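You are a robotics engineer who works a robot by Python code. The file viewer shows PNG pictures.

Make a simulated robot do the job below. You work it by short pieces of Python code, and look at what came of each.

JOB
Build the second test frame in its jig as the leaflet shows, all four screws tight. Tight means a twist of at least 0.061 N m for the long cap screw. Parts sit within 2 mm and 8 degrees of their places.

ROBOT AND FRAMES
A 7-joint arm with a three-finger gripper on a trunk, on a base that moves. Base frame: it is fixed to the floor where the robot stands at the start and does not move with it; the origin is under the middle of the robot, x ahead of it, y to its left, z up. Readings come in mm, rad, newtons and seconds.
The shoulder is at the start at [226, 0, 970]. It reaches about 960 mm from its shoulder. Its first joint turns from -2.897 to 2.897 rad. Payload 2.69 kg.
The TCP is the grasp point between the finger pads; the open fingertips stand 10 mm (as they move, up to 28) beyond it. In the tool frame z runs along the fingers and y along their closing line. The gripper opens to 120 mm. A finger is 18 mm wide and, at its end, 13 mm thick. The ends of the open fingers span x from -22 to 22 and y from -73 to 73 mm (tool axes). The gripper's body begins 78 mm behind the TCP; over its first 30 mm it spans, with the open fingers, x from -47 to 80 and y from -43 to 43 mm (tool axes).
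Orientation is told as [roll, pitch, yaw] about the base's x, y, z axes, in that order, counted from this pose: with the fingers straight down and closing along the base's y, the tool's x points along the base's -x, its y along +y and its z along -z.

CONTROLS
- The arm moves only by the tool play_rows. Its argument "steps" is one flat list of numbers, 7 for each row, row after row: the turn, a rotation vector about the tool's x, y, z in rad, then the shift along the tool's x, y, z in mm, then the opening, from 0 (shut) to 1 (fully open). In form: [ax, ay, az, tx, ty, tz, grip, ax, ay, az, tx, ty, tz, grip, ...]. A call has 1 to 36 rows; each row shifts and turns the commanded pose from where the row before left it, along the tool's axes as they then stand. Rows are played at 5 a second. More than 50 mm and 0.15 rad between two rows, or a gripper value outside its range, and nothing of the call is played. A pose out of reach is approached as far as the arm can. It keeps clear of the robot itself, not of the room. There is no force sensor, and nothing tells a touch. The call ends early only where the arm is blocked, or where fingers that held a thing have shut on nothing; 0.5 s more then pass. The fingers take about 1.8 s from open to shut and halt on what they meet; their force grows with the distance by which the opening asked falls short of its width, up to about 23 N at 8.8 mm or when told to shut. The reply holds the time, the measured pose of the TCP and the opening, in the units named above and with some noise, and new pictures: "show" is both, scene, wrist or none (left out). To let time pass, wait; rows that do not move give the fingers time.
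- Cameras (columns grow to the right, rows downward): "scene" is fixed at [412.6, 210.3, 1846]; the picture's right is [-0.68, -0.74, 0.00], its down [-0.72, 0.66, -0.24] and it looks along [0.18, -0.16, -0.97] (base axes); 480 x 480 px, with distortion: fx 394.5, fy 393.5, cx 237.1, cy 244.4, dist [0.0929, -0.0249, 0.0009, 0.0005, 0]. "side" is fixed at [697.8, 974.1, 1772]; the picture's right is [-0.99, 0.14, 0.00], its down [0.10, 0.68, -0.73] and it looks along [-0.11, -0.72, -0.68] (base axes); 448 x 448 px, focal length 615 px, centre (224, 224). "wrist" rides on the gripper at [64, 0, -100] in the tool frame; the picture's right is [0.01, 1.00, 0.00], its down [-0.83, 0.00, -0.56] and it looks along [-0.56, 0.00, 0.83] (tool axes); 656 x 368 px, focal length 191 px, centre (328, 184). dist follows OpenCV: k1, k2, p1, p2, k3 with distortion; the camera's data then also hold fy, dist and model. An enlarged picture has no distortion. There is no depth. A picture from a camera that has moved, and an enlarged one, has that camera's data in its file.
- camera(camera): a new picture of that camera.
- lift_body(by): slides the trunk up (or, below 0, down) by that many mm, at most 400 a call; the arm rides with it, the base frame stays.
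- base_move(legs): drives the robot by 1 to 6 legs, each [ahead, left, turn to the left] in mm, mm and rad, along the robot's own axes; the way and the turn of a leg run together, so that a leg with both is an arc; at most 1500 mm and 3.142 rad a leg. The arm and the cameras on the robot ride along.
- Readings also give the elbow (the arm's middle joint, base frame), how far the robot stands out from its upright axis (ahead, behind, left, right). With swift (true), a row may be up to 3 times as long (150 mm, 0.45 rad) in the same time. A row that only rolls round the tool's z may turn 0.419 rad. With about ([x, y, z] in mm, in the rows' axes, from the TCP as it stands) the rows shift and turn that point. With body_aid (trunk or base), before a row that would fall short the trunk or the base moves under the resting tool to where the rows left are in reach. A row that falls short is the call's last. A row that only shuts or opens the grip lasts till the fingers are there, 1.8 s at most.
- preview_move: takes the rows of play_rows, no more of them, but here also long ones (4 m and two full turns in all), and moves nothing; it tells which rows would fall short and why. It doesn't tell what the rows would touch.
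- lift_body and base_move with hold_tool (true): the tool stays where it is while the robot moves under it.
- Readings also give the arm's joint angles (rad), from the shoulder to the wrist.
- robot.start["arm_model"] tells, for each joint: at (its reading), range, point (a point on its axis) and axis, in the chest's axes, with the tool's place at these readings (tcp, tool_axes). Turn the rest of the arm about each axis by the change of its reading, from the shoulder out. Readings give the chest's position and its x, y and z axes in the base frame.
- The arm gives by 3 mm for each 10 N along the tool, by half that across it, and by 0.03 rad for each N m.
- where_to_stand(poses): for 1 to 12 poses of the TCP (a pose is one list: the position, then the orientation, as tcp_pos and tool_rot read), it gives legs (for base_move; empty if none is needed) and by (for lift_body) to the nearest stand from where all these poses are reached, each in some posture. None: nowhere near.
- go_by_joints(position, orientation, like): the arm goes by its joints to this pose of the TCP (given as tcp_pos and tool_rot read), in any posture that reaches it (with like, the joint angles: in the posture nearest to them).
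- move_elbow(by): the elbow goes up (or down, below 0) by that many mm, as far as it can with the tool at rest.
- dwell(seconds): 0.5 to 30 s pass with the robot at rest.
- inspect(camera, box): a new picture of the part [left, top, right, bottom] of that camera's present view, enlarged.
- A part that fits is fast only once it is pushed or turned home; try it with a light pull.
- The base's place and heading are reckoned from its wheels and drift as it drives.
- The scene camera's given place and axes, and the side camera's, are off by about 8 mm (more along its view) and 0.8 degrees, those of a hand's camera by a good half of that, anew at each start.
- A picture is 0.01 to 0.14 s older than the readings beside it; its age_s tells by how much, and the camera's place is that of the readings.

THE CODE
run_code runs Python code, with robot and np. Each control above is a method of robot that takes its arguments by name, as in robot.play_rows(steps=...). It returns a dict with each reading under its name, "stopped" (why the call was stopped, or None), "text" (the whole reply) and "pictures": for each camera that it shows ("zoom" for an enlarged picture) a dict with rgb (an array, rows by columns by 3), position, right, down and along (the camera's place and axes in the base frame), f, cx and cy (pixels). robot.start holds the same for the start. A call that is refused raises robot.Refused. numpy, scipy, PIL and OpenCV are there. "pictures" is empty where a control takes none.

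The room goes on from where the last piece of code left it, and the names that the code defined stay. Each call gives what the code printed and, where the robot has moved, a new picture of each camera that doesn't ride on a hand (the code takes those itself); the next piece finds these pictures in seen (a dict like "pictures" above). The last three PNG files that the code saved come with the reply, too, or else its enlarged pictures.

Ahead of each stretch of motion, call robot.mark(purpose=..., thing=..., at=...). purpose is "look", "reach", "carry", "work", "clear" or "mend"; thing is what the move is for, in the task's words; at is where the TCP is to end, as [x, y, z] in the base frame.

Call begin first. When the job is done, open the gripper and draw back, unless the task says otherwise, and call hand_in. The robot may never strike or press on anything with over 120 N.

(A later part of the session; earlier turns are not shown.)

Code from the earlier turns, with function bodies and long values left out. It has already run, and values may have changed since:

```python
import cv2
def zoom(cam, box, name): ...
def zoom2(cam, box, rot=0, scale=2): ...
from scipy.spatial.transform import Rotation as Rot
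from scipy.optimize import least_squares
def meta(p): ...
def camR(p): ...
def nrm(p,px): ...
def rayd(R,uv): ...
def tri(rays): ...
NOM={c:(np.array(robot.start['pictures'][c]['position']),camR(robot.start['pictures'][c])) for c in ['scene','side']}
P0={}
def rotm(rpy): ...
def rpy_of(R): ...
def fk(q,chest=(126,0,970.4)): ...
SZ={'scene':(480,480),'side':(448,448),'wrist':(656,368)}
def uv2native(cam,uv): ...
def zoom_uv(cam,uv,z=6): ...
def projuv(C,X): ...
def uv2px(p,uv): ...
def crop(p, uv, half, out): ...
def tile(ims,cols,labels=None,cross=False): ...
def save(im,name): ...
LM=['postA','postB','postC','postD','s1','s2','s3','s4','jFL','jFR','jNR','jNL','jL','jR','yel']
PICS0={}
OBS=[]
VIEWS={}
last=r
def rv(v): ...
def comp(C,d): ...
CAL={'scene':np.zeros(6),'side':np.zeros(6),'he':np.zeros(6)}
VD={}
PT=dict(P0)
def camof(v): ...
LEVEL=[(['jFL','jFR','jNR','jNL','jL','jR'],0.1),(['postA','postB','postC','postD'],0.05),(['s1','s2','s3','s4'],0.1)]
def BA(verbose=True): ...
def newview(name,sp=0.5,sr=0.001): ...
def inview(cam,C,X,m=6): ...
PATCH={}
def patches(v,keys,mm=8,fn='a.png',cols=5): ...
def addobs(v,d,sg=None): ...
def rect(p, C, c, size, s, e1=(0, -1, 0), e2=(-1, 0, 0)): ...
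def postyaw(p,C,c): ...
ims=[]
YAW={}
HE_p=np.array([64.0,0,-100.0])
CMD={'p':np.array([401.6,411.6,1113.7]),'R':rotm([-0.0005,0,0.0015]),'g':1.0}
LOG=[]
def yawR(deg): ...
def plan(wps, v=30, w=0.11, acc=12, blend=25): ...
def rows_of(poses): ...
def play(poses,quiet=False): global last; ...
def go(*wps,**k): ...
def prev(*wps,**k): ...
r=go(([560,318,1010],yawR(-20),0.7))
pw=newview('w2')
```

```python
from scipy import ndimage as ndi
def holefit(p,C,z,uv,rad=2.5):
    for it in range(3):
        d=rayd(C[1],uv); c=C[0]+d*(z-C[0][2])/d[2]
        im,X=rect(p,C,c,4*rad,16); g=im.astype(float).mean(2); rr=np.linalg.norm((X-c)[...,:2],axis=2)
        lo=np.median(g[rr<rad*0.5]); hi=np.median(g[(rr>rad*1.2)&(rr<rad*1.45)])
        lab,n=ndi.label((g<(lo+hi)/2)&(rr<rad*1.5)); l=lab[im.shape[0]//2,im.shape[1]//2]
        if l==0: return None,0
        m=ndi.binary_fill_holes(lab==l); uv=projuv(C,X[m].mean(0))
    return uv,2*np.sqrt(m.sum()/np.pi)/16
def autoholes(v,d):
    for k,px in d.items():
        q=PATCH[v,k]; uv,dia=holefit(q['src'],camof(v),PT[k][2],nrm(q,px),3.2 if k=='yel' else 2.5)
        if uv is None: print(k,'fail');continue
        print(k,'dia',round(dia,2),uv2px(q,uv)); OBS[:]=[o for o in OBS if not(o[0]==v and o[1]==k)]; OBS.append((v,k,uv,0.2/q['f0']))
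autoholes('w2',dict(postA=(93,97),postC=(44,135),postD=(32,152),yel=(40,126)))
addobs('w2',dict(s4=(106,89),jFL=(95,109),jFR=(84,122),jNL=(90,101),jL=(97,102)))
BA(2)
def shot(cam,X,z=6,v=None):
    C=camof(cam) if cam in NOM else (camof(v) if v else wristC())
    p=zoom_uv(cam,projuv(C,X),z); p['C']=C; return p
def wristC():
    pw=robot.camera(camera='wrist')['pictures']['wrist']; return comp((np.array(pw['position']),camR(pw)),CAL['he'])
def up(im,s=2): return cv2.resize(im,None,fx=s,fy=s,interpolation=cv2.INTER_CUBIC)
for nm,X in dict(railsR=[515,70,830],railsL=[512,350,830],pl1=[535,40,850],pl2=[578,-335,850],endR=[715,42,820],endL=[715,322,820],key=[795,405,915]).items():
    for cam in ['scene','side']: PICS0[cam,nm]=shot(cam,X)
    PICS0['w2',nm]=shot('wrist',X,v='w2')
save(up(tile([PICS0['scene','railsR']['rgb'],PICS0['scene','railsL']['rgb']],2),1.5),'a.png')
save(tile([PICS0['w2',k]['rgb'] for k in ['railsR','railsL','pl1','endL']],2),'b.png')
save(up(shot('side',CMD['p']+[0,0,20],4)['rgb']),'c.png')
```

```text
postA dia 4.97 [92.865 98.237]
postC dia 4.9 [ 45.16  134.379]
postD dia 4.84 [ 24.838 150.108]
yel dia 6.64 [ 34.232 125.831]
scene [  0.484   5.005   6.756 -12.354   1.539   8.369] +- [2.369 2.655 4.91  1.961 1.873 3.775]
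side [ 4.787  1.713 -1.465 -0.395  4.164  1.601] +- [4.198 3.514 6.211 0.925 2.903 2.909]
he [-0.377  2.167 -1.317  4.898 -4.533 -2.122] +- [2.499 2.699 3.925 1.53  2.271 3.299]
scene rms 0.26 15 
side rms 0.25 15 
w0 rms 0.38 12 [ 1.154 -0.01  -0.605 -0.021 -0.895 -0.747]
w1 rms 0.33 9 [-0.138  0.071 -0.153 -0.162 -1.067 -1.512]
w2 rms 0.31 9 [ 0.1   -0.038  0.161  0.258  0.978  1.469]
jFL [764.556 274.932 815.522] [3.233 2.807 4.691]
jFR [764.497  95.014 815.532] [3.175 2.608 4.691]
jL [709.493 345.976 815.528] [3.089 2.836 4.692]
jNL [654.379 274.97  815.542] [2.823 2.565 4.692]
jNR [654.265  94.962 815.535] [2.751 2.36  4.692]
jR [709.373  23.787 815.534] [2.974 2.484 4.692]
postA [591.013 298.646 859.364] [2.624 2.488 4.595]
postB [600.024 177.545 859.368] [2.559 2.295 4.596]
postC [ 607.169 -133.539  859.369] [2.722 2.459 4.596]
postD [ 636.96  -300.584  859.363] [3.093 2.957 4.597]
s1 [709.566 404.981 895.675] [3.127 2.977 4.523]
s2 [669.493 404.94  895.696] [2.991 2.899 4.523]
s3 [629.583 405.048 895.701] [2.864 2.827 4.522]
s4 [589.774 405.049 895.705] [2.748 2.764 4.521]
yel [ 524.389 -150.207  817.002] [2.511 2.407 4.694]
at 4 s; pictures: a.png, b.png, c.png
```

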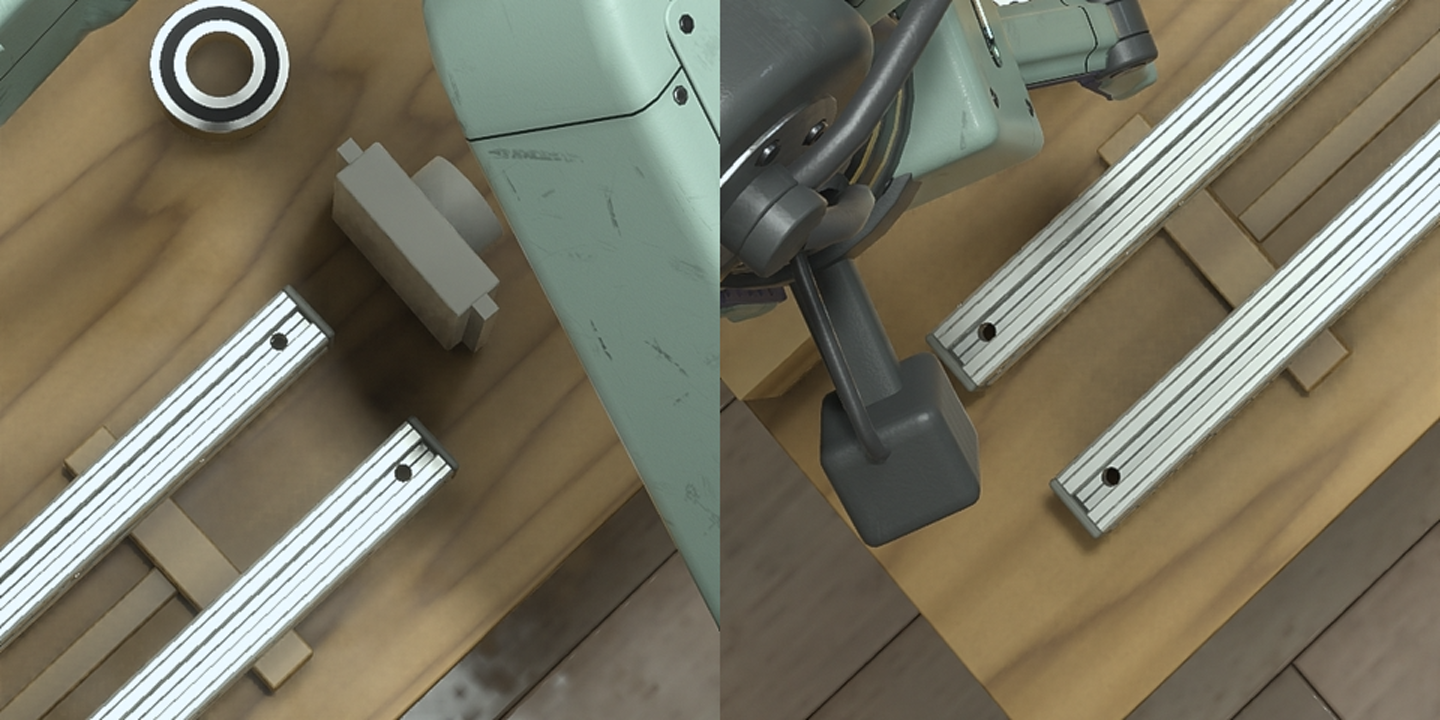

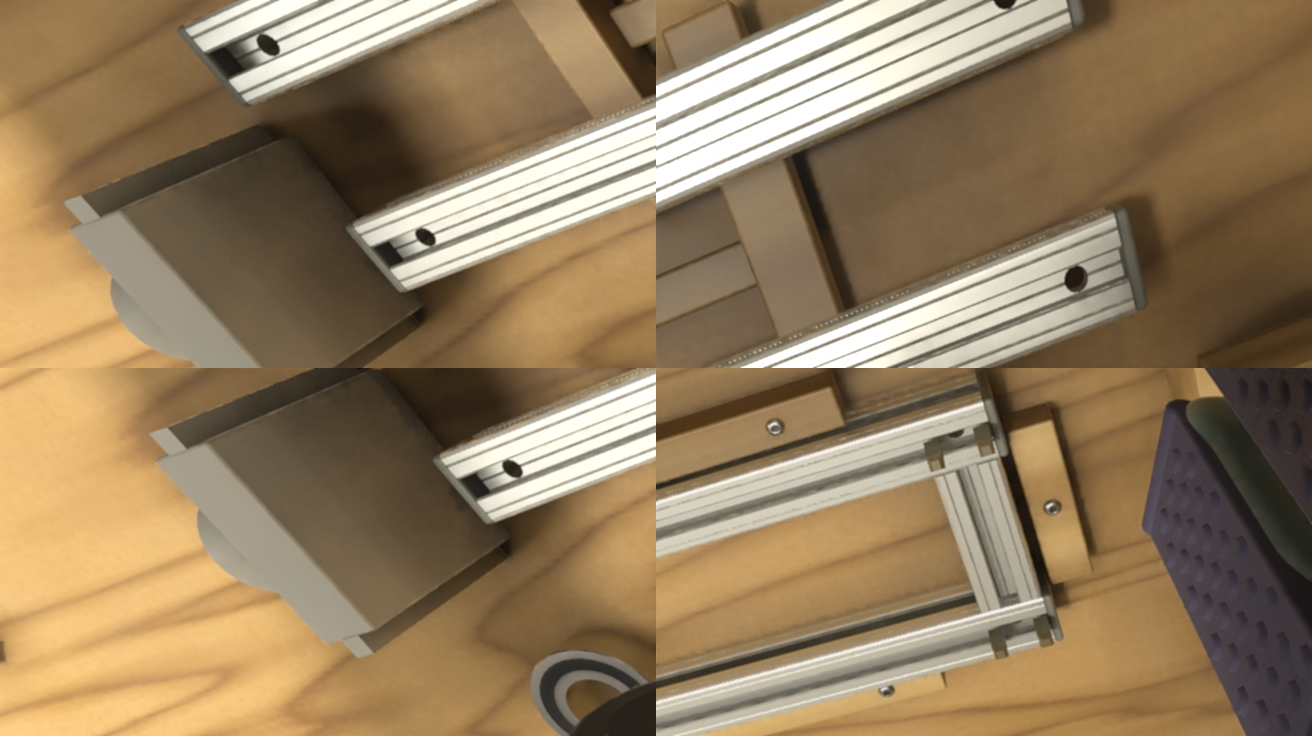

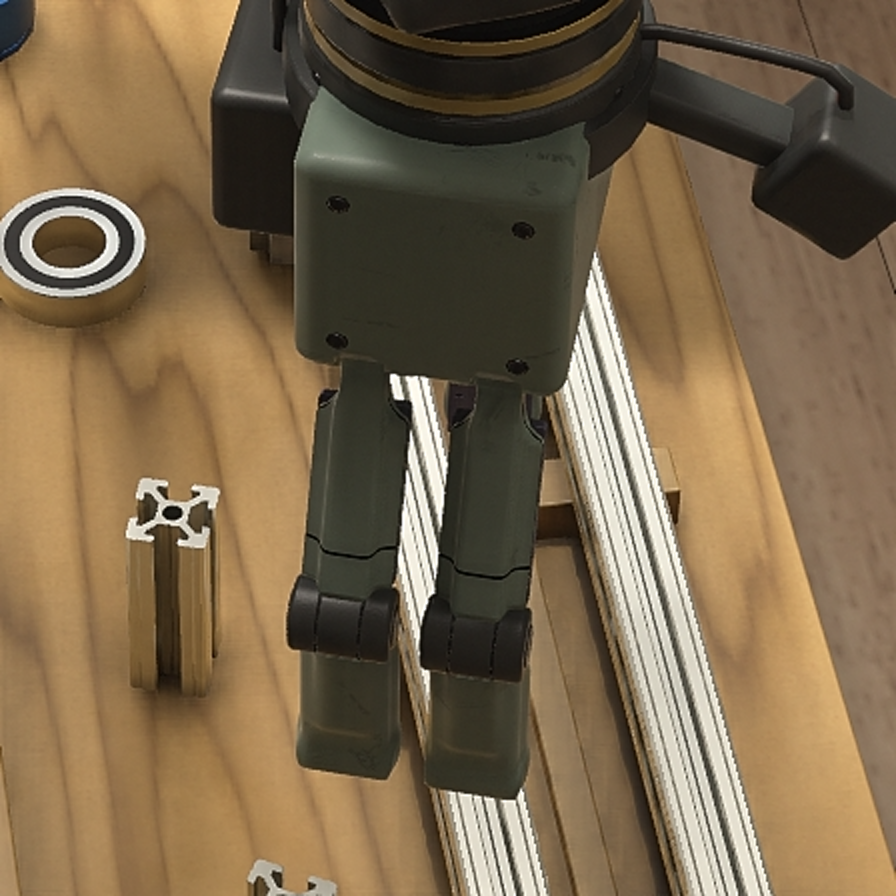

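```python
HE_R=np.array([[0.0058,-0.8313,-0.5558],[0.99998,0.0037,0.0048],[-0.0019,-0.5558,0.8313]]);U,_,Vt=np.linalg.svd(HE_R);HE_R=U@Vt
def toolof(C): R=C[1]@HE_R.T; return (C[0]-R@HE_p,R)
TOBS=[] # (view, cam, idx, uv, sigma)
GM=np.array([20.,32,-110,-75]) # half x, y, z upper, z lower
def gpts(G): return np.array([[-G[0],G[1],G[2]],[G[0],G[1],G[2]],[-G[0],G[1],G[3]],[G[0],G[1],G[3]]])
DIST=[]
def BA(verbose=True):
    global GM
    vs=[v for v in VIEWS if any(o[0]==v for o in OBS)]; ks=sorted({o[1] for o in OBS})
    vi={v:i for i,v in enumerate(['scene','side']+vs)}; ki={k:i for i,k in enumerate(ks)}
    ov=np.array([vi[o[0]] for o in OBS]); ok=np.array([ki[o[1]] for o in OBS]); ouv=np.array([o[2] for o in OBS]); osg=np.array([o[3] for o in OBS])
    x0=np.r_[CAL['scene'],CAL['side'],CAL['he'],np.concatenate([VD.get(v,np.zeros(6)) for v in vs]),np.concatenate([PT[k] for k in ks]),GM]
    pri=np.r_[[6,6,12,.01,.01,.01]*2,[4,4,6,.007,.007,.007],np.concatenate([[VIEWS[v]['sp']]*3+[VIEWS[v]['sr']]*3 for v in vs])]
    n=len(pri); VO=np.array([VIEWS[v]['C'][0] for v in vs]); VR=np.array([VIEWS[v]['C'][1] for v in vs])
    def res(x,raw=False):
        d=x[18:n].reshape(-1,6); O1=VO+np.einsum('nij,nj->ni',VR,d[:,:3]); R1=VR@Rot.from_rotvec(d[:,3:]).as_matrix()
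        c0=comp(NOM['scene'],x[:6]);c1=comp(NOM['side'],x[6:12])
        O=np.r_[[c0[0],c1[0]],O1+R1@x[12:15]];R=np.r_[[c0[1],c1[1]],R1@rv(x[15:18])];X=x[n:-4].reshape(-1,3)
        q=np.einsum('ni,nij->nj',X[ok]-O[ov],R[ov]); e=(q[:,:2]/q[:,2:]-ouv)/osg[:,None]
        g=(gpts(x[-4:])-HE_p)@HE_R
        et=np.array([(projuv((O[vi[c]],R[vi[c]]),O1[vi[v]-2]+R1[vi[v]-2]@g[i])-uv)/s for v,c,i,uv,s in TOBS if v in vi])
        if raw: return e,et
        ex=[]
        for gr,s in LEVEL:
            z=np.array([X[ki[k],2] for k in gr if k in ki])
            if len(z): ex+=list((z-z.mean())/s)
        for a,b,dd,s in DIST: ex.append((np.linalg.norm(X[ki[a]]-X[ki[b]])-dd)/s)
        return np.r_[e.ravel(),et.ravel(),x[:n]/pri,ex,(x[n:]-x0[n:])/300]
    s=least_squares(res,x0,x_scale=np.r_[pri,np.ones(len(x0)-n)],loss='soft_l1',f_scale=2)
    x=s.x; CAL['scene'],CAL['side'],CAL['he']=x[:6],x[6:12],x[12:18]; GM=x[-4:]
    for i,v in enumerate(vs): VD[v]=x[18+6*i:24+6*i]
    for k in ks: PT[k]=x[n+3*ki[k]:n+3*ki[k]+3]
    sd=np.sqrt(np.diag(np.linalg.inv(s.jac.T@s.jac))); e,et=res(x,True)
    if verbose:
        m=np.array([1,1,1,1e3,1e3,1e3])
        for i,c in enumerate(CAL): print(c,CAL[c]*m,'+-',sd[6*i:6*i+6]*m)
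        for v in vi: print(v,'rms',round(float(np.sqrt((e[ov==vi[v]]**2).mean())),2),int((ov==vi[v]).sum()),VD[v]*m if v in VD else '')
        print('GM',GM,sd[-4:],'rms',np.sqrt((et**2).mean()))
        if verbose>1:
            for k in ks: print(k,PT[k],sd[n+3*ki[k]:n+3*ki[k]+3])
        for o,ee in zip(OBS,e):
            if np.abs(ee).max()>3: print('outlier',o[0],o[1],ee)
p=shot('side',CMD['p']+[0,0,20],4)
for i,px in enumerate([(337.5,204),(523,230),(337,341),(517,366.5)]): TOBS.append(('w2','side',i,nrm(p,np.array(px)/2),0.5/p['f']))
for k,nm,px in [('r1R','railsR',(279,342)),('r2R','railsR',(403,473)),('r1L','railsL',(988-720,332)),('r2L','railsL',(1112-720,476))]:
    p=PICS0['scene',nm];C=camof('scene'); d=rayd(C[1],nrm(p,np.array(px)/1.5)); PT[k]=C[0]+d*(831-C[0][2])/d[2]
    uv,dia=holefit(p,C,831,nrm(p,np.array(px)/1.5)); print(k,dia); OBS.append(('scene',k,uv,0.25/p['f']))
RL=['r1L','r1R','r2L','r2R']; LEVEL.append((RL,0.1))
for v,fn in [('side','a.png'),('w2','b.png')]:
    patches(v,RL,fn=fn); autoholes(v,{k:(120,120) for k in RL})
BA(2)
```

```text
r1R 5.0918891335204925
r2R 5.681864613645475
r1L 5.108467194286288
r2L 5.138560087937064
r1L dia 5.89 [124.634 133.346]
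r1R fail
r2L dia 5.74 [131.122 133.059]
r2R fail
r1L dia 4.95 [126.798 122.111]
r1R dia 5.24 [134.265 126.208]
r2L dia 5.6 [125.269 112.366]
r2R dia 5.28 [123.669 113.964]
scene [  0.003   2.727   6.387 -14.589   2.756   8.287] +- [2.373 2.479 4.926 1.672 1.796 3.347]
side [4.469 3.173 1.568 1.352 4.767 1.64 ] +- [3.893 3.529 6.109 0.722 2.664 2.522]
he [-0.952  2.523 -2.02   5.415 -4.853 -1.727] +- [2.497 2.691 3.926 1.368 2.045 2.918]
scene rms 1.7 19 
side rms 0.71 17 
w0 rms 0.44 12 [ 1.22   0.056 -0.727  0.134 -0.674 -0.721]
w1 rms 0.34 9 [-0.097  0.12  -0.17  -0.073 -0.974 -1.435]
w2 rms 0.63 13 [ 0.049 -0.083  0.176  0.254  0.902  1.331]
GM [  17.39    25.814 -113.614  -76.741] [ 0.389 14.793 14.405 15.16 ] rms 0.19082477575623857
jFL [763.555 274.364 816.637] [3.13  2.71  4.742]
jFR [763.44   94.707 816.629] [3.105 2.498 4.742]
jL [708.667 345.319 816.652] [2.971 2.764 4.743]
jNL [653.66  274.428 816.642] [2.73  2.508 4.743]
jNR [653.464  94.613 816.622] [2.692 2.294 4.743]
jR [708.412  23.527 816.624] [2.915 2.394 4.743]
postA [590.497 298.081 860.243] [2.532 2.45  4.649]
postB [599.455 177.074 860.238] [2.498 2.25  4.65 ]
postC [ 606.422 -133.786  860.245] [2.668 2.403 4.65 ]
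postD [ 636.099 -300.668  860.245] [3.004 2.891 4.65 ]
r1L [534.806 362.888 831.433] [2.453 2.55  4.715]
r1R [534.889  83.151 831.403] [2.308 2.106 4.717]
r2L [482.546 362.928 831.425] [2.331 2.497 4.718]
r2R [482.232  83.156 831.454] [2.168 2.056 4.717]
s1 [708.873 404.304 896.628] [3.001 2.91  4.577]
s2 [668.912 404.279 896.644] [2.867 2.844 4.576]
s3 [629.107 404.401 896.643] [2.742 2.784 4.576]
s4 [589.372 404.412 896.636] [2.626 2.73  4.574]
yel [ 523.692 -150.507  817.899] [2.455 2.375 4.746]
outlier scene r1R [-6.182 -2.49 ]
outlier scene r2R [2.948 6.819]
outlier side r1L [-3.391 -0.323]
at 4 s; pictures: a.png, b.png
```

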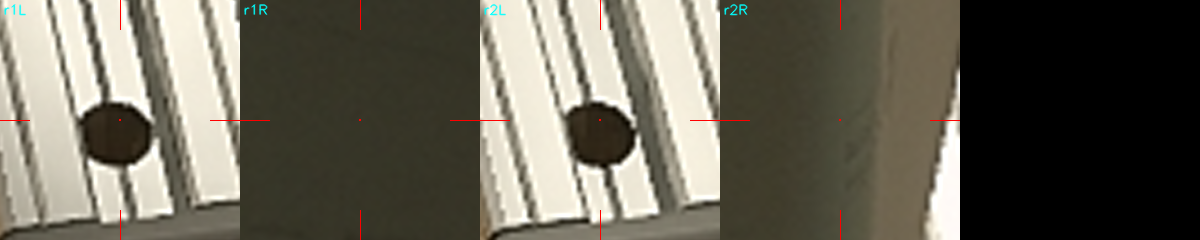

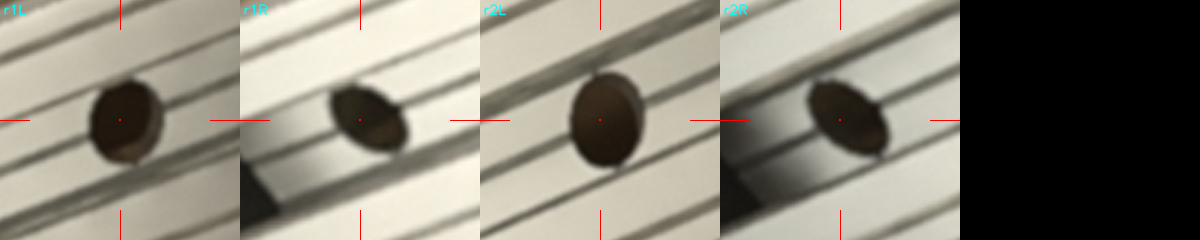

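```python
def holefit(p,C,z,uv,rad=2.5):
    K=cv2.getStructuringElement(cv2.MORPH_ELLIPSE,(41,41))
    for it in range(3):
        d=rayd(C[1],uv); c=C[0]+d*(z-C[0][2])/d[2]
        im,X=rect(p,C,c,4*rad,16); g=im.astype(float).mean(2); rr=np.linalg.norm((X-c)[...,:2],axis=2)
        lo=np.median(g[rr<rad*0.5]); hi=np.median(g[(rr>rad*1.2)&(rr<rad*1.45)])
        m=cv2.morphologyEx(((g<(lo+hi)/2)&(rr<rad*1.5)).astype('u1'),cv2.MORPH_OPEN,K)
        lab,n=ndi.label(m); l=lab[im.shape[0]//2,im.shape[1]//2]
        if l==0: return None,0
        m=ndi.binary_fill_holes(lab==l); uv=projuv(C,X[m].mean(0))
    return uv,2*np.sqrt(m.sum()/np.pi)/16
addobs('w2',dict(r1L=(126.5,121.5),r1R=(129,119.5),r2L=(128,119.5),r2R=(129,118)),sg=2)
addobs('side',dict(r1L=(116,133.5),r2L=(120.5,133)),sg=2)
OBS[:]=[(o[0],o[1],o[2],1.0/2370) if (o[0]=='scene' and o[1] in RL) else o for o in OBS]
DIST[:]=[('r1L','r1R',280,0.1),('r2L','r2R',280,0.1)]
robot.mark(purpose='reach',thing='first post',at=[591,298,858])
r=go(([589.5,297,912],yawR(-30),0.42)); print(r['text'])
pw=newview('w3'); save(up(pw['rgb']),'b.png'); print(patches('w3',LM+RL))
pg=shot('side',CMD['p']+[0,0,20],4); save(up(pg['rgb']),'c.png')
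```

```text
t 5.3 cmd [589.5 297.  912. ] d [ 1.4 -2.2  0.2] drot [ 3.965 -1.131  1.597] dcam [ 0.026 -0.2   -1.1  ] grip 50.3
t: 5.3
tcp_pos: [590.9, 294.8, 912.2]
tool_rot: [0.004, 0.001, -0.522]
grip_width: 50.3
joint angles: [0.483, 1.829, -1.227, 2.056, -1.178, 1.738, -0.969]
elbow: [585.6, -60.5, 1072.8]
joints allow a turn about the tool's z of: [4.014, -2.094]
trunk travel left (down, up): [-547.0, 66.0]
robot x, y, heading: [41.1, 71.8, 0.003]
stands out: [628.0, 306.0, 306.0, 306.0]
chest position: [166.8, 70.5, 969.7]
chest axes: [[1.0, 0.0021, 0.0001], [-0.0021, 1.0, 0.0001], [-0.0001, -0.0001, 1.0]]
['postA', 'postB', 'postC', 's1', 's2', 's3', 's4', 'jFL', 'jFR', 'jNR', 'jNL', 'jL', 'jR', 'yel', 'r1L', 'r1R', 'r2R']
at 5 s; pictures: scene, side, b.png, a.png, c.png
```

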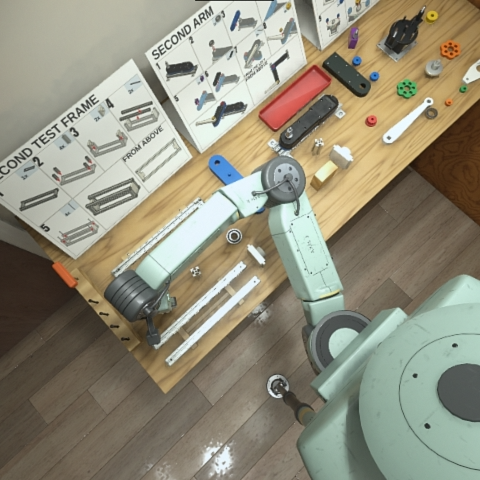

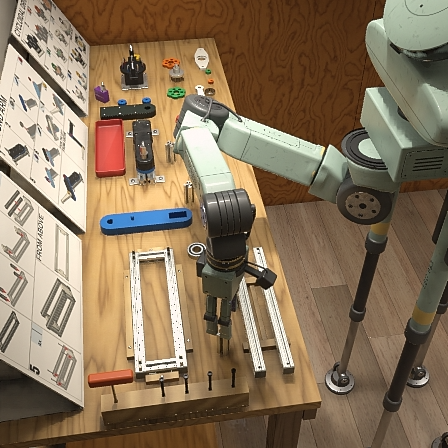

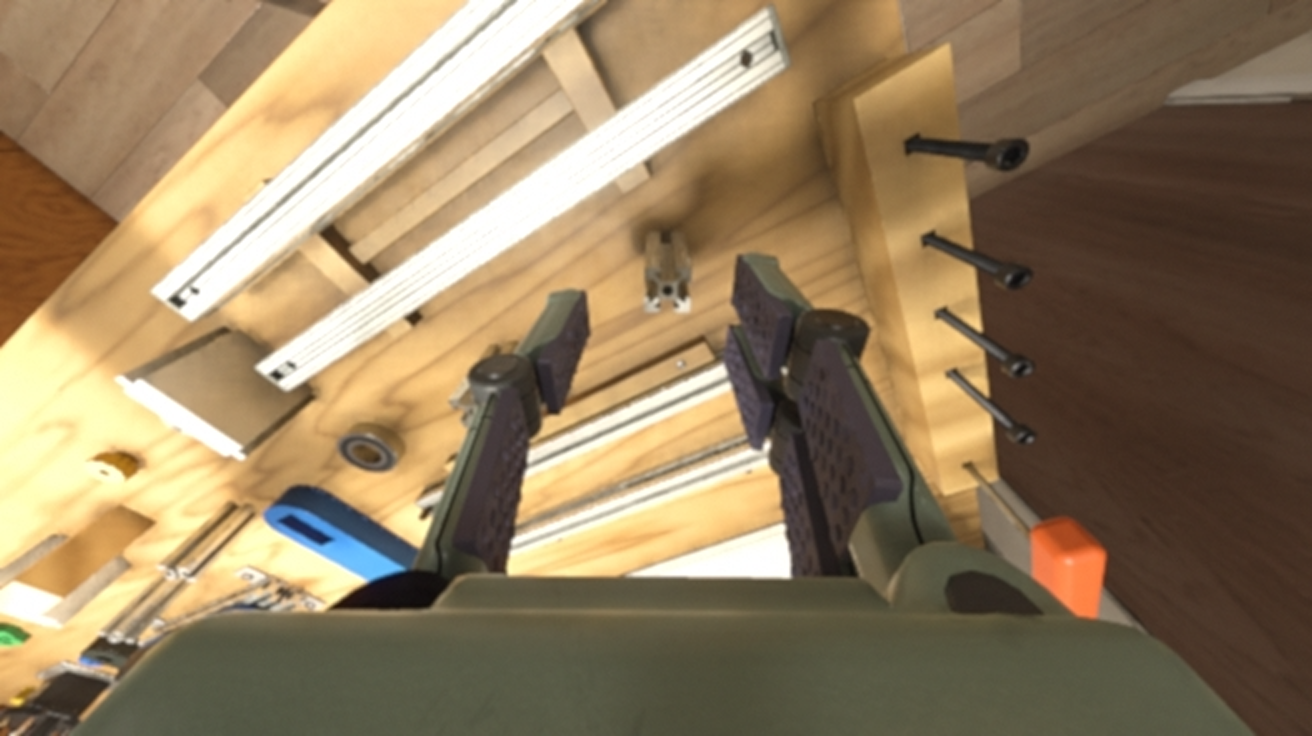

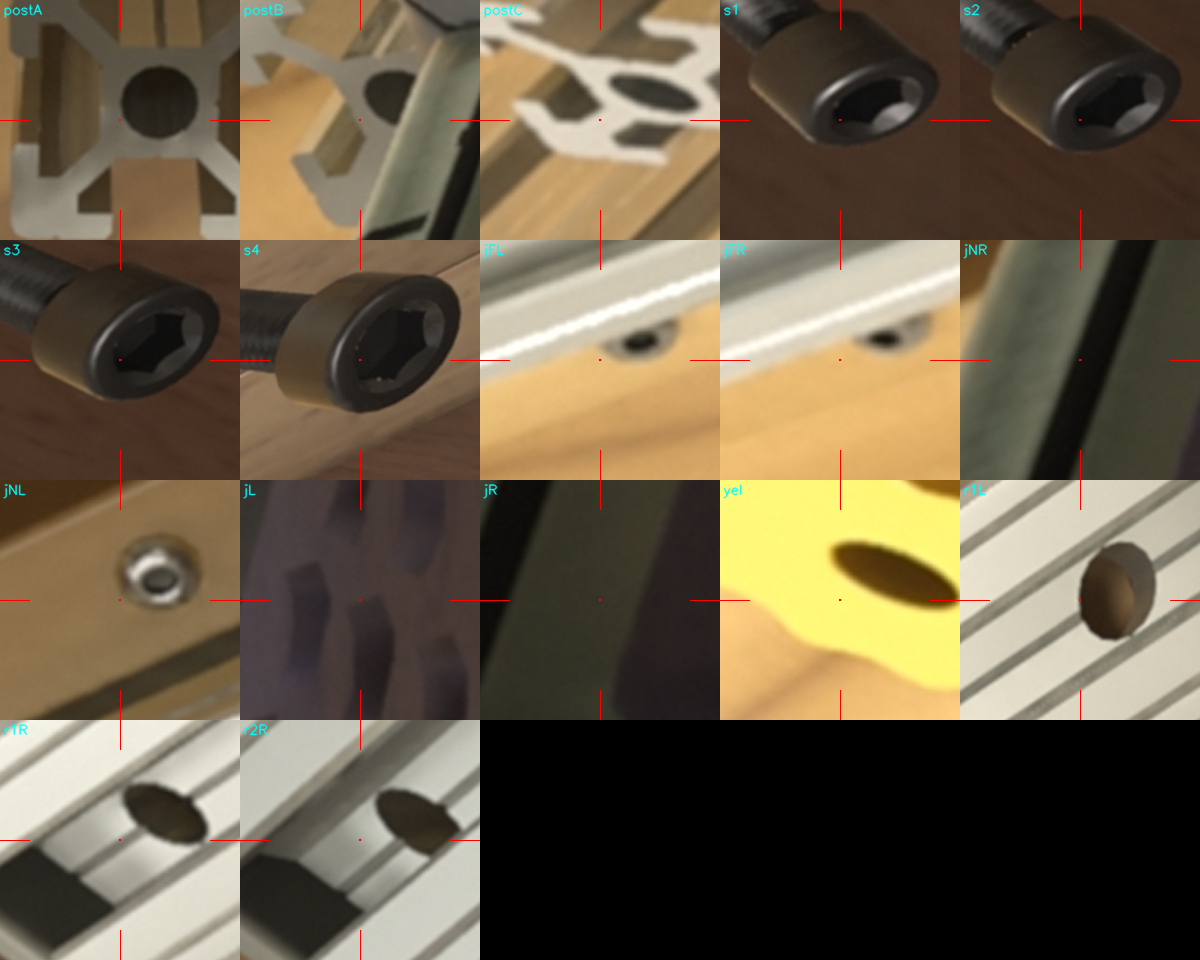

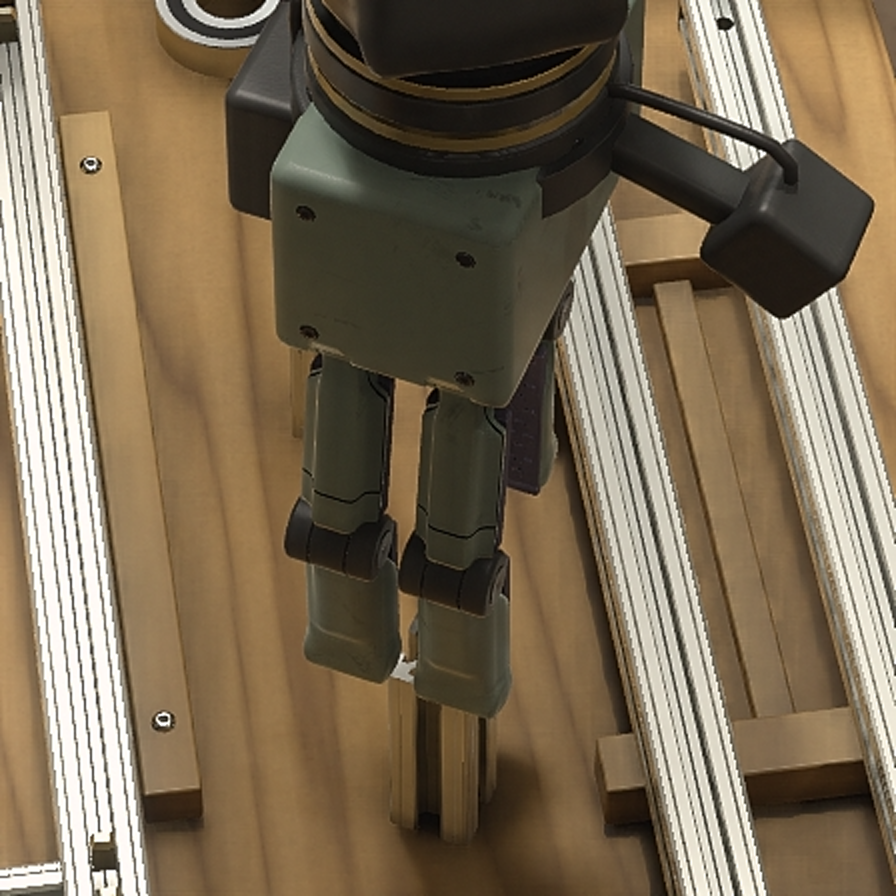

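```python
autoholes('w3',dict(postA=(159,102),postC=(173,93),yel=(175,95)))
addobs('w3',dict(s1=(152,101),s2=(153,104),s3=(152,103),s4=(152,103),jNL=(158,99),jFL=(161,102),jFR=(164,99)))
addobs('w3',dict(r1L=(157,111),r1R=(165,94)),sg=2)
for i,px in enumerate([(305.5,213),(465.5,259.5),(309,331.5),(464.5,379)]): TOBS.append(('w3','side',i,nrm(pg,np.array(px)/2),0.5/pg['f']))
for v in ['w1','w2','w3']: VIEWS[v]['sp']=0.8; VIEWS[v]['sr']=0.0015
BA(2)
T=toolof(comp(VIEWS['w3']['C'],VD['w3'])); print(T[0],rpy_of(T[1]), (PT['postA']-T[0])@T[1])
def wz(Xt,z=6):
    Cc=comp((HE_p,HE_R),CAL['he']); p=zoom_uv('wrist',projuv(Cc,Xt),z); p['Ct']=Cc; return p
pf=wz([0,0,10],4); save(up(pf['rgb']),'a.png')
```

```text
postA dia 5.08 [159.627 102.026]
postC dia 4.69 [174.571  93.412]
yel dia 6.37 [175.931  95.839]
scene [ -1.06    3.323   8.184 -12.449   0.812   7.479] +- [2.123 2.066 4.169 1.662 1.684 2.895]
side [ 2.842  2.367 -1.345 -0.661  3.52   0.894] +- [2.055 3.303 3.46  0.741 2.332 2.185]
he [-0.337  4.131  0.326  4.977 -4.074 -2.98 ] +- [1.924 2.362 3.51  1.302 1.83  2.54 ]
scene rms 0.32 19 
side rms 0.27 17 
w0 rms 0.4 12 [ 1.086 -0.222 -0.208 -0.287 -0.626 -0.72 ]
w1 rms 0.39 9 [-0.235 -0.075  0.11  -0.137 -0.687 -1.489]
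w2 rms 0.34 13 [ 1.19  -0.421  0.41   0.169  1.06   1.472]
w3 rms 0.39 12 [-0.941  0.769 -0.477  0.351 -0.383 -0.192]
GM [  17.01    42.033 -129.704  -93.606] [0.076 2.099 4.316 4.33 ] rms 0.31461270609238107
jFL [767.159 275.522 815.013] [1.003 2.131 4.238]
jFR [767.258  95.66  815.017] [1.303 2.126 4.238]
jL [712.021 346.469 814.996] [0.923 2.073 4.237]
jNL [656.961 275.414 814.998] [0.965 2.006 4.237]
jNR [657.056  95.508 815.007] [1.279 2.01  4.238]
jR [712.214  24.425 815.005] [1.447 2.07  4.238]
postA [593.614 299.019 858.791] [0.911 1.944 4.231]
postB [602.751 177.968 858.794] [1.088 1.944 4.232]
postC [ 610.217 -132.945  858.783] [1.807 1.976 4.232]
postD [ 640.136 -299.845  858.792] [2.258 2.057 4.233]
r1L [537.951 363.725 829.619] [0.876 1.924 4.227]
r1R [537.907  83.722 829.636] [1.285 1.922 4.225]
r2L [485.926 363.751 829.647] [0.88  1.91  4.227]
r2R [485.979  83.747 829.638] [1.287 1.91  4.226]
s1 [712.042 405.438 895.14 ] [0.868 2.07  4.228]
s2 [671.997 405.359 895.182] [0.855 2.026 4.227]
s3 [632.082 405.418 895.165] [0.843 1.988 4.226]
s4 [592.259 405.377 895.163] [0.836 1.956 4.226]
yel [ 527.458 -149.602  816.51 ] [1.855 1.957 4.234]
[589.391 296.088 911.63 ] [ 0.001  0.001 -0.521] [-2.28   4.607 52.838]
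at 5 s; pictures: a.png
```

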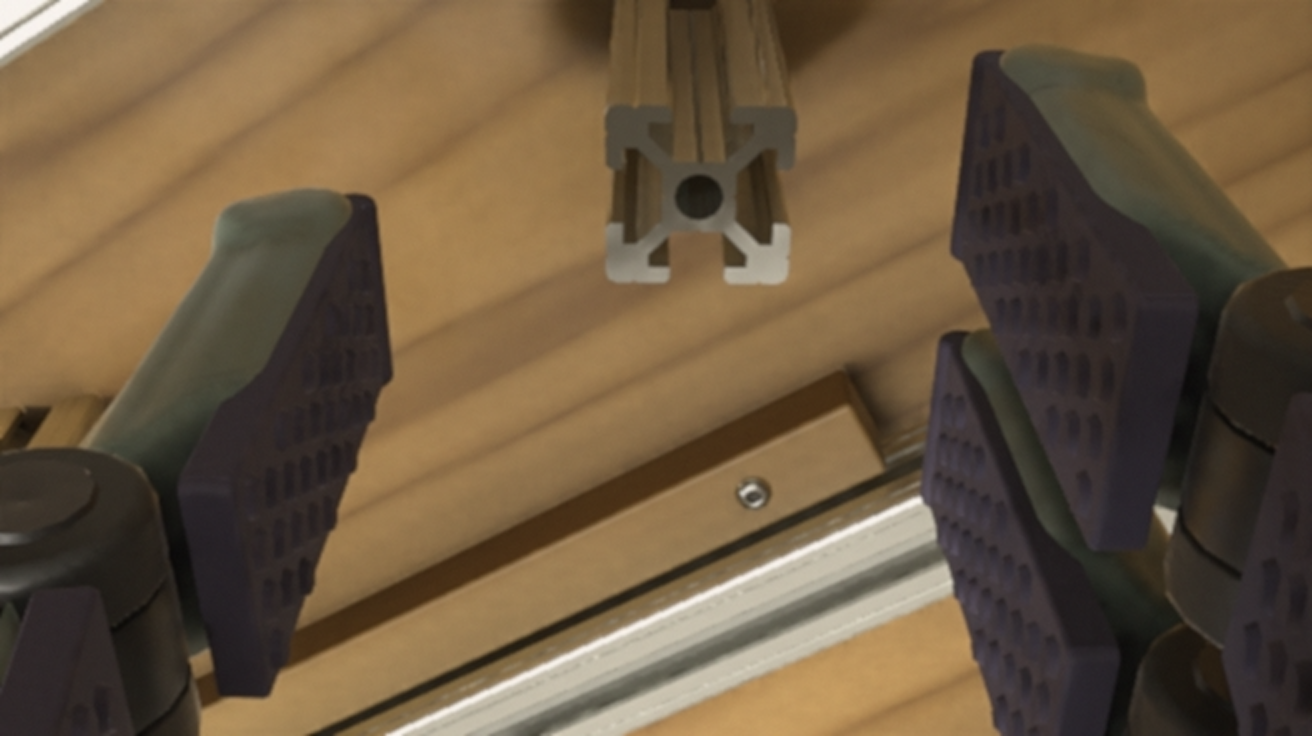

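```python
pads=[((0,1),-1,0,(373,198)),((0,-1),-1,0,(392,378)),((1,1),1,0,(975,55)),((1,-1),1,0,(952,256)),((-1,1),1,0,(940,337)),((-1,-1),1,0,(922,496)),
((0,1),-1,1,(232,490)),((0,-1),-1,1,(270,696)),((1,1),1,1,(1137,300)),((1,-1),1,1,(1090,549)),((-1,1),1,1,(1068,655))]
def pres(x):
    Cc=comp((HE_p,HE_R),np.r_[x[:3],CAL['he'][3:]+x[9:12]]); a,zt,zb,sx,hw,ab=x[3:9]; e=[]
    for (i,j),s,b,px in pads:
        e+=list((uv2px(pf,projuv(Cc,[i*sx+j*hw,s*(ab if b else a),zb if b else zt]))*2-px)/2)
    return np.r_[e,x[:3]/[4,4,6],(sx-13)/0.3,(a-25.3)/0.3,(zt-27)/2,x[9:12]/0.002]
s=least_squares(pres,np.r_[0,0,0,25,27,-10,13,9,25,0,0,0]); print(s.x,np.sqrt(np.diag(np.linalg.inv(s.jac.T@s.jac)))); print(s.fun); print(HE_R@s.x[:3])
```

```text
[ -0.841   2.367   3.499  25.367  27.005 -18.739  12.941   8.685  26.89   -0.001  -0.002   0.   ] [0.188 1.076 2.043 0.262 1.867 1.902 0.146 0.106 0.294 0.002 0.002 0.001]
[-0.036  1.45  -0.613 -0.572 -0.076  0.633 -0.503 -2.091  0.249  0.438 -0.438  0.354  0.434 -2.332  0.048  1.718  0.717  0.722 -0.456  0.265  0.147 -0.469
 -0.21   0.592  0.583 -0.198  0.224  0.003 -0.282 -0.813  0.066]
[-3.917 -0.815  1.595]
at 5 s; pictures: none, as the robot has not moved
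```

```python
cov=np.linalg.inv(s.jac.T@s.jac); idx=[0,1,2,9,10,11]
HEm=np.r_[s.x[:3],CAL['he'][3:]+s.x[9:12]]; HEW=np.linalg.cholesky(np.linalg.inv(cov[np.ix_(idx,idx)])).T
import inspect as _i
def BA(verbose=True):
    global GM
    vs=[v for v in VIEWS if any(o[0]==v for o in OBS)]; ks=sorted({o[1] for o in OBS})
    vi={v:i for i,v in enumerate(['scene','side']+vs)}; ki={k:i for i,k in enumerate(ks)}
    ov=np.array([vi[o[0]] for o in OBS]); ok=np.array([ki[o[1]] for o in OBS]); ouv=np.array([o[2] for o in OBS]); osg=np.array([o[3] for o in OBS])
    x0=np.r_[CAL['scene'],CAL['side'],CAL['he'],np.concatenate([VD.get(v,np.zeros(6)) for v in vs]),np.concatenate([PT[k] for k in ks]),GM]
    pri=np.r_[[6,6,12,.01,.01,.01]*2,[40,40,60,.007,.007,.007],np.concatenate([[VIEWS[v]['sp']]*3+[VIEWS[v]['sr']]*3 for v in vs])]
    n=len(pri); VO=np.array([VIEWS[v]['C'][0] for v in vs]); VR=np.array([VIEWS[v]['C'][1] for v in vs])
    def res(x,raw=False):
        d=x[18:n].reshape(-1,6); O1=VO+np.einsum('nij,nj->ni',VR,d[:,:3]); R1=VR@Rot.from_rotvec(d[:,3:]).as_matrix()
        c0=comp(NOM['scene'],x[:6]);c1=comp(NOM['side'],x[6:12])
        O=np.r_[[c0[0],c1[0]],O1+R1@x[12:15]];R=np.r_[[c0[1],c1[1]],R1@rv(x[15:18])];X=x[n:-4].reshape(-1,3)
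        q=np.einsum('ni,nij->nj',X[ok]-O[ov],R[ov]); e=(q[:,:2]/q[:,2:]-ouv)/osg[:,None]
        g=(gpts(x[-4:])-HE_p)@HE_R
        et=np.array([(projuv((O[vi[c]],R[vi[c]]),O1[vi[v]-2]+R1[vi[v]-2]@g[i])-uv)/s for v,c,i,uv,s in TOBS if v in vi])
        if raw: return e,et
        ex=list(HEW@(x[12:18]-HEm))
        for gr,s in LEVEL:
            z=np.array([X[ki[k],2] for k in gr if k in ki])
            if len(z): ex+=list((z-z.mean())/s)
        for a,b,dd,s in DIST: ex.append((np.linalg.norm(X[ki[a]]-X[ki[b]])-dd)/s)
        return np.r_[e.ravel(),et.ravel(),x[:n]/pri,ex,(x[n:]-x0[n:])/300]
    s=least_squares(res,x0,x_scale=np.r_[pri,np.ones(len(x0)-n)],loss='soft_l1',f_scale=2)
    x=s.x; CAL['scene'],CAL['side'],CAL['he']=x[:6],x[6:12],x[12:18]; GM=x[-4:]
    for i,v in enumerate(vs): VD[v]=x[18+6*i:24+6*i]
    for k in ks: PT[k]=x[n+3*ki[k]:n+3*ki[k]+3]
    sd=np.sqrt(np.diag(np.linalg.inv(s.jac.T@s.jac))); e,et=res(x,True)
    if verbose:
        m=np.array([1,1,1,1e3,1e3,1e3])
        for i,c in enumerate(CAL): print(c,CAL[c]*m,'+-',sd[6*i:6*i+6]*m)
        for v in vi: print(v,'rms',round(float(np.sqrt((e[ov==vi[v]]**2).mean())),2),int((ov==vi[v]).sum()),VD[v]*m if v in VD else '')
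        print('GM',GM,sd[-4:],'rms',np.sqrt((et**2).mean()))
        if verbose>1:
            for k in ks: print(k,PT[k],sd[n+3*ki[k]:n+3*ki[k]+3])
        for o,ee in zip(OBS,e):
            if np.abs(ee).max()>3: print('outlier',o[0],o[1],ee)
BA(2)
T=toolof(comp(VIEWS['w3']['C'],VD['w3'])); print(T[0],rpy_of(T[1]), (PT['postA']-T[0])@T[1])
JK=['jFL','jFR','jNR','jNL','jL','jR']
def jig():
    c=np.mean([PT[k] for k in JK],0); d=(PT['jL']-PT['jR'])*322+(PT['jFL']-PT['jFR'])*180+(PT['jNL']-PT['jNR'])*180
    return c,np.arctan2(-d[0],d[1])
c,jy=jig(); print(c,jy)
ims=[]
for nm,dx,dy in [('FL',38,140),('NL',-38,140),('FR',38,-140),('NR',-38,-140)]:
    X=c+[dx,dy,10]; p=shot('side',X); PICS0['side',nm]=crop(p,projuv(p['C'],X),50,500); ims.append(PICS0['side',nm]['rgb'])
save(tile(ims,2,['FL','NL','FR','NR'],True),'a.png')
ims=[]
for nm,dx,dy in [('FL',38,140),('NL',-38,140),('FR',38,-140),('NR',-38,-140)]:
    X=c+[dx,dy,10]; p=PICS0['scene','j'+nm[1]]; PICS0['scene',nm]=crop(p,projuv(camof('scene'),X),42,500); ims.append(PICS0['scene',nm]['rgb'])
save(tile(ims,2,['FL','NL','FR','NR'],True),'b.png')
```

```text
scene [ -0.677   3.799  10.574 -12.31    1.154   8.013] +- [1.506 1.685 2.069 1.606 1.508 1.516]
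side [ 2.599  3.702  0.887 -0.586  3.872  1.324] +- [1.329 1.709 1.68  0.715 1.348 1.297]
he [-0.95   2.836  2.392  4.908 -4.788 -2.708] +- [0.13  1.044 1.683 1.06  1.057 1.088]
scene rms 0.32 19 
side rms 0.28 17 
w0 rms 0.39 12 [ 1.196 -0.329 -0.333 -0.128 -0.34  -0.524]
w1 rms 0.39 9 [-0.136 -0.165  0.059 -0.005 -0.458 -1.298]
w2 rms 0.34 13 [ 1.166 -0.363  0.425  0.297  1.335  1.625]
w3 rms 0.39 12 [-0.993  0.906 -0.43   0.404 -0.05  -0.021]
GM [  17.002   41.579 -127.485  -91.417] [0.074 0.82  1.958 1.966] rms 0.3070963897670543
jFL [766.961 274.695 812.626] [0.705 0.716 2.005]
jFR [766.967  94.838 812.632] [0.809 0.747 2.006]
jL [711.866 345.667 812.608] [0.67  0.671 2.005]
jNL [656.773 274.653 812.613] [0.668 0.631 2.005]
jNR [656.77   94.747 812.623] [0.783 0.677 2.005]
jR [711.886  23.629 812.621] [0.858 0.737 2.005]
postA [593.442 298.304 856.419] [0.635 0.585 2.001]
postB [602.511 177.253 856.423] [0.693 0.609 2.002]
postC [ 609.805 -133.671  856.412] [0.991 0.738 2.002]
postD [ 639.63  -300.612  856.422] [1.203 0.891 2.003]
r1L [537.826 363.031 827.232] [0.639 0.581 2.005]
r1R [537.622  83.029 827.248] [0.774 0.587 2.002]
r2L [485.807 363.086 827.26 ] [0.647 0.582 2.006]
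r2R [485.696  83.084 827.25 ] [0.78  0.587 2.004]
s1 [711.918 404.641 892.745] [0.636 0.663 1.994]
s2 [671.877 404.586 892.787] [0.626 0.635 1.994]
s3 [631.967 404.669 892.772] [0.617 0.611 1.995]
s4 [592.15  404.652 892.77 ] [0.613 0.591 1.995]
yel [ 527.036 -150.291  814.141] [1.016 0.761 2.012]
[589.503 296.01  911.663] [ 0.001  0.001 -0.521] [-2.358  3.89  55.245]
[711.871 184.705 812.621] 4.0342568531304264e-05
at 5 s; pictures: a.png, b.png
```

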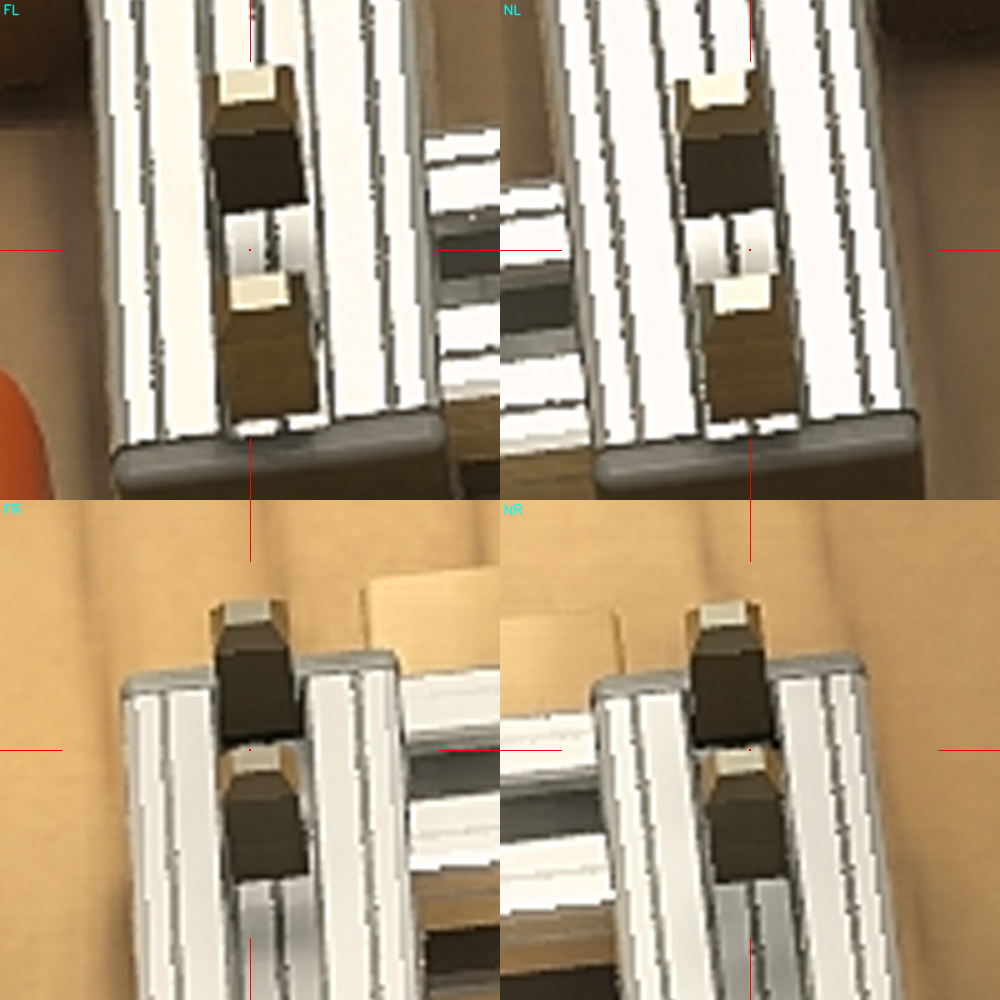

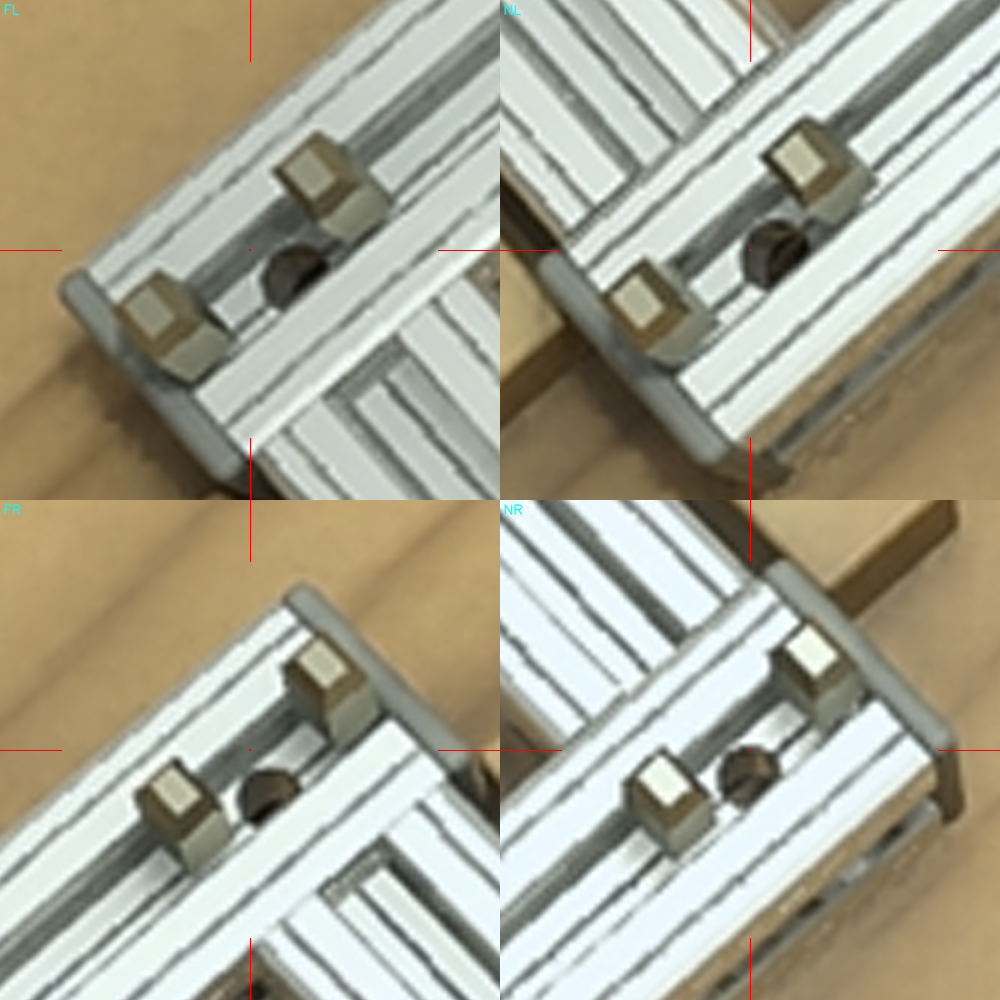

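```python
pg_={'FL':(((246.5,85),(259,291)),((312,171),(152,313))),'NL':(((219,88),(242,293)),((300,158),(136,302))),'FR':(((247,112),(256,260)),((322,166),(175,292))),'NR':(((224,113),(241,261)),((311,152),(163,280)))}
PEG=[]
for nm,(sd_,sc_) in pg_.items():
    for i,sg in enumerate('-+'):
        k='g'+nm+sg; PEG.append(k); a=nrm(PICS0['side',nm],sd_[i]); b=nrm(PICS0['scene',nm],sc_[i])
        OBS+= [('side',k,a,0.3/3690),('scene',k,b,0.3/2370)]
        PT[k],e=tri([(camof('side')[0],rayd(camof('side')[1],a)),(camof('scene')[0],rayd(camof('scene')[1],b))]); print(k,PT[k],e[0])
LEVEL.append((PEG,0.05)); BA(0)
def seat(nm): return (PT['g'+nm+'-']+PT['g'+nm+'+'])/2
for nm in pg_: print(nm,seat(nm))
robot.mark(purpose='reach',thing='first post',at=[593.4,298.5,857])
r=go(([593.4,298.5,890],None,None),([593.4,298.5,857],yawR(-30),0.3),v=20,acc=8)
pw=newview('w4'); print(patches('w4',LM+RL+PEG,cols=6))
pf=wz([0,0,10],4); save(up(pf['rgb']),'b.png')
pg=shot('side',CMD['p']+[0,0,20],4); save(up(pg['rgb']),'c.png')
```

```text
gFL- [749.207 317.141 828.751] 0.0627844265752086
gFL+ [749.065 332.025 828.903] 0.05971691066581648
gNL- [674.783 317.233 829.022] 0.05868566352379386
gNL+ [674.811 332.238 829.252] 0.013689506300915252
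gFR- [749.086  37.325 829.038] 0.06103843501982521
gFR+ [749.102  52.103 829.055] 0.0227872269256624
gNR- [674.698  37.354 829.321] 0.02472130046528744
gNR+ [674.804  52.104 829.162] 0.06653045205229317
FL [749.283 324.695 829.051]
NL [674.96  324.762 829.066]
FR [749.264  44.747 829.06 ]
NR [674.921  44.689 829.066]
t 6.7 cmd [593.4 298.5 857. ] d [-0.4 -0.3  0.4] drot [1.365 0.368 3.598] dcam [-1.974 -0.5    0.8  ] grip 36.0
['postA', 'postB', 's1', 's2', 's3', 's4', 'jFL', 'jNR', 'jNL', 'jL', 'jR', 'r1L', 'r1R', 'r2R', 'gFL-', 'gFL+', 'gNL-', 'gNL+', 'gNR-', 'gNR+']
at 7 s; pictures: scene, side, a.png, b.png, c.png
```

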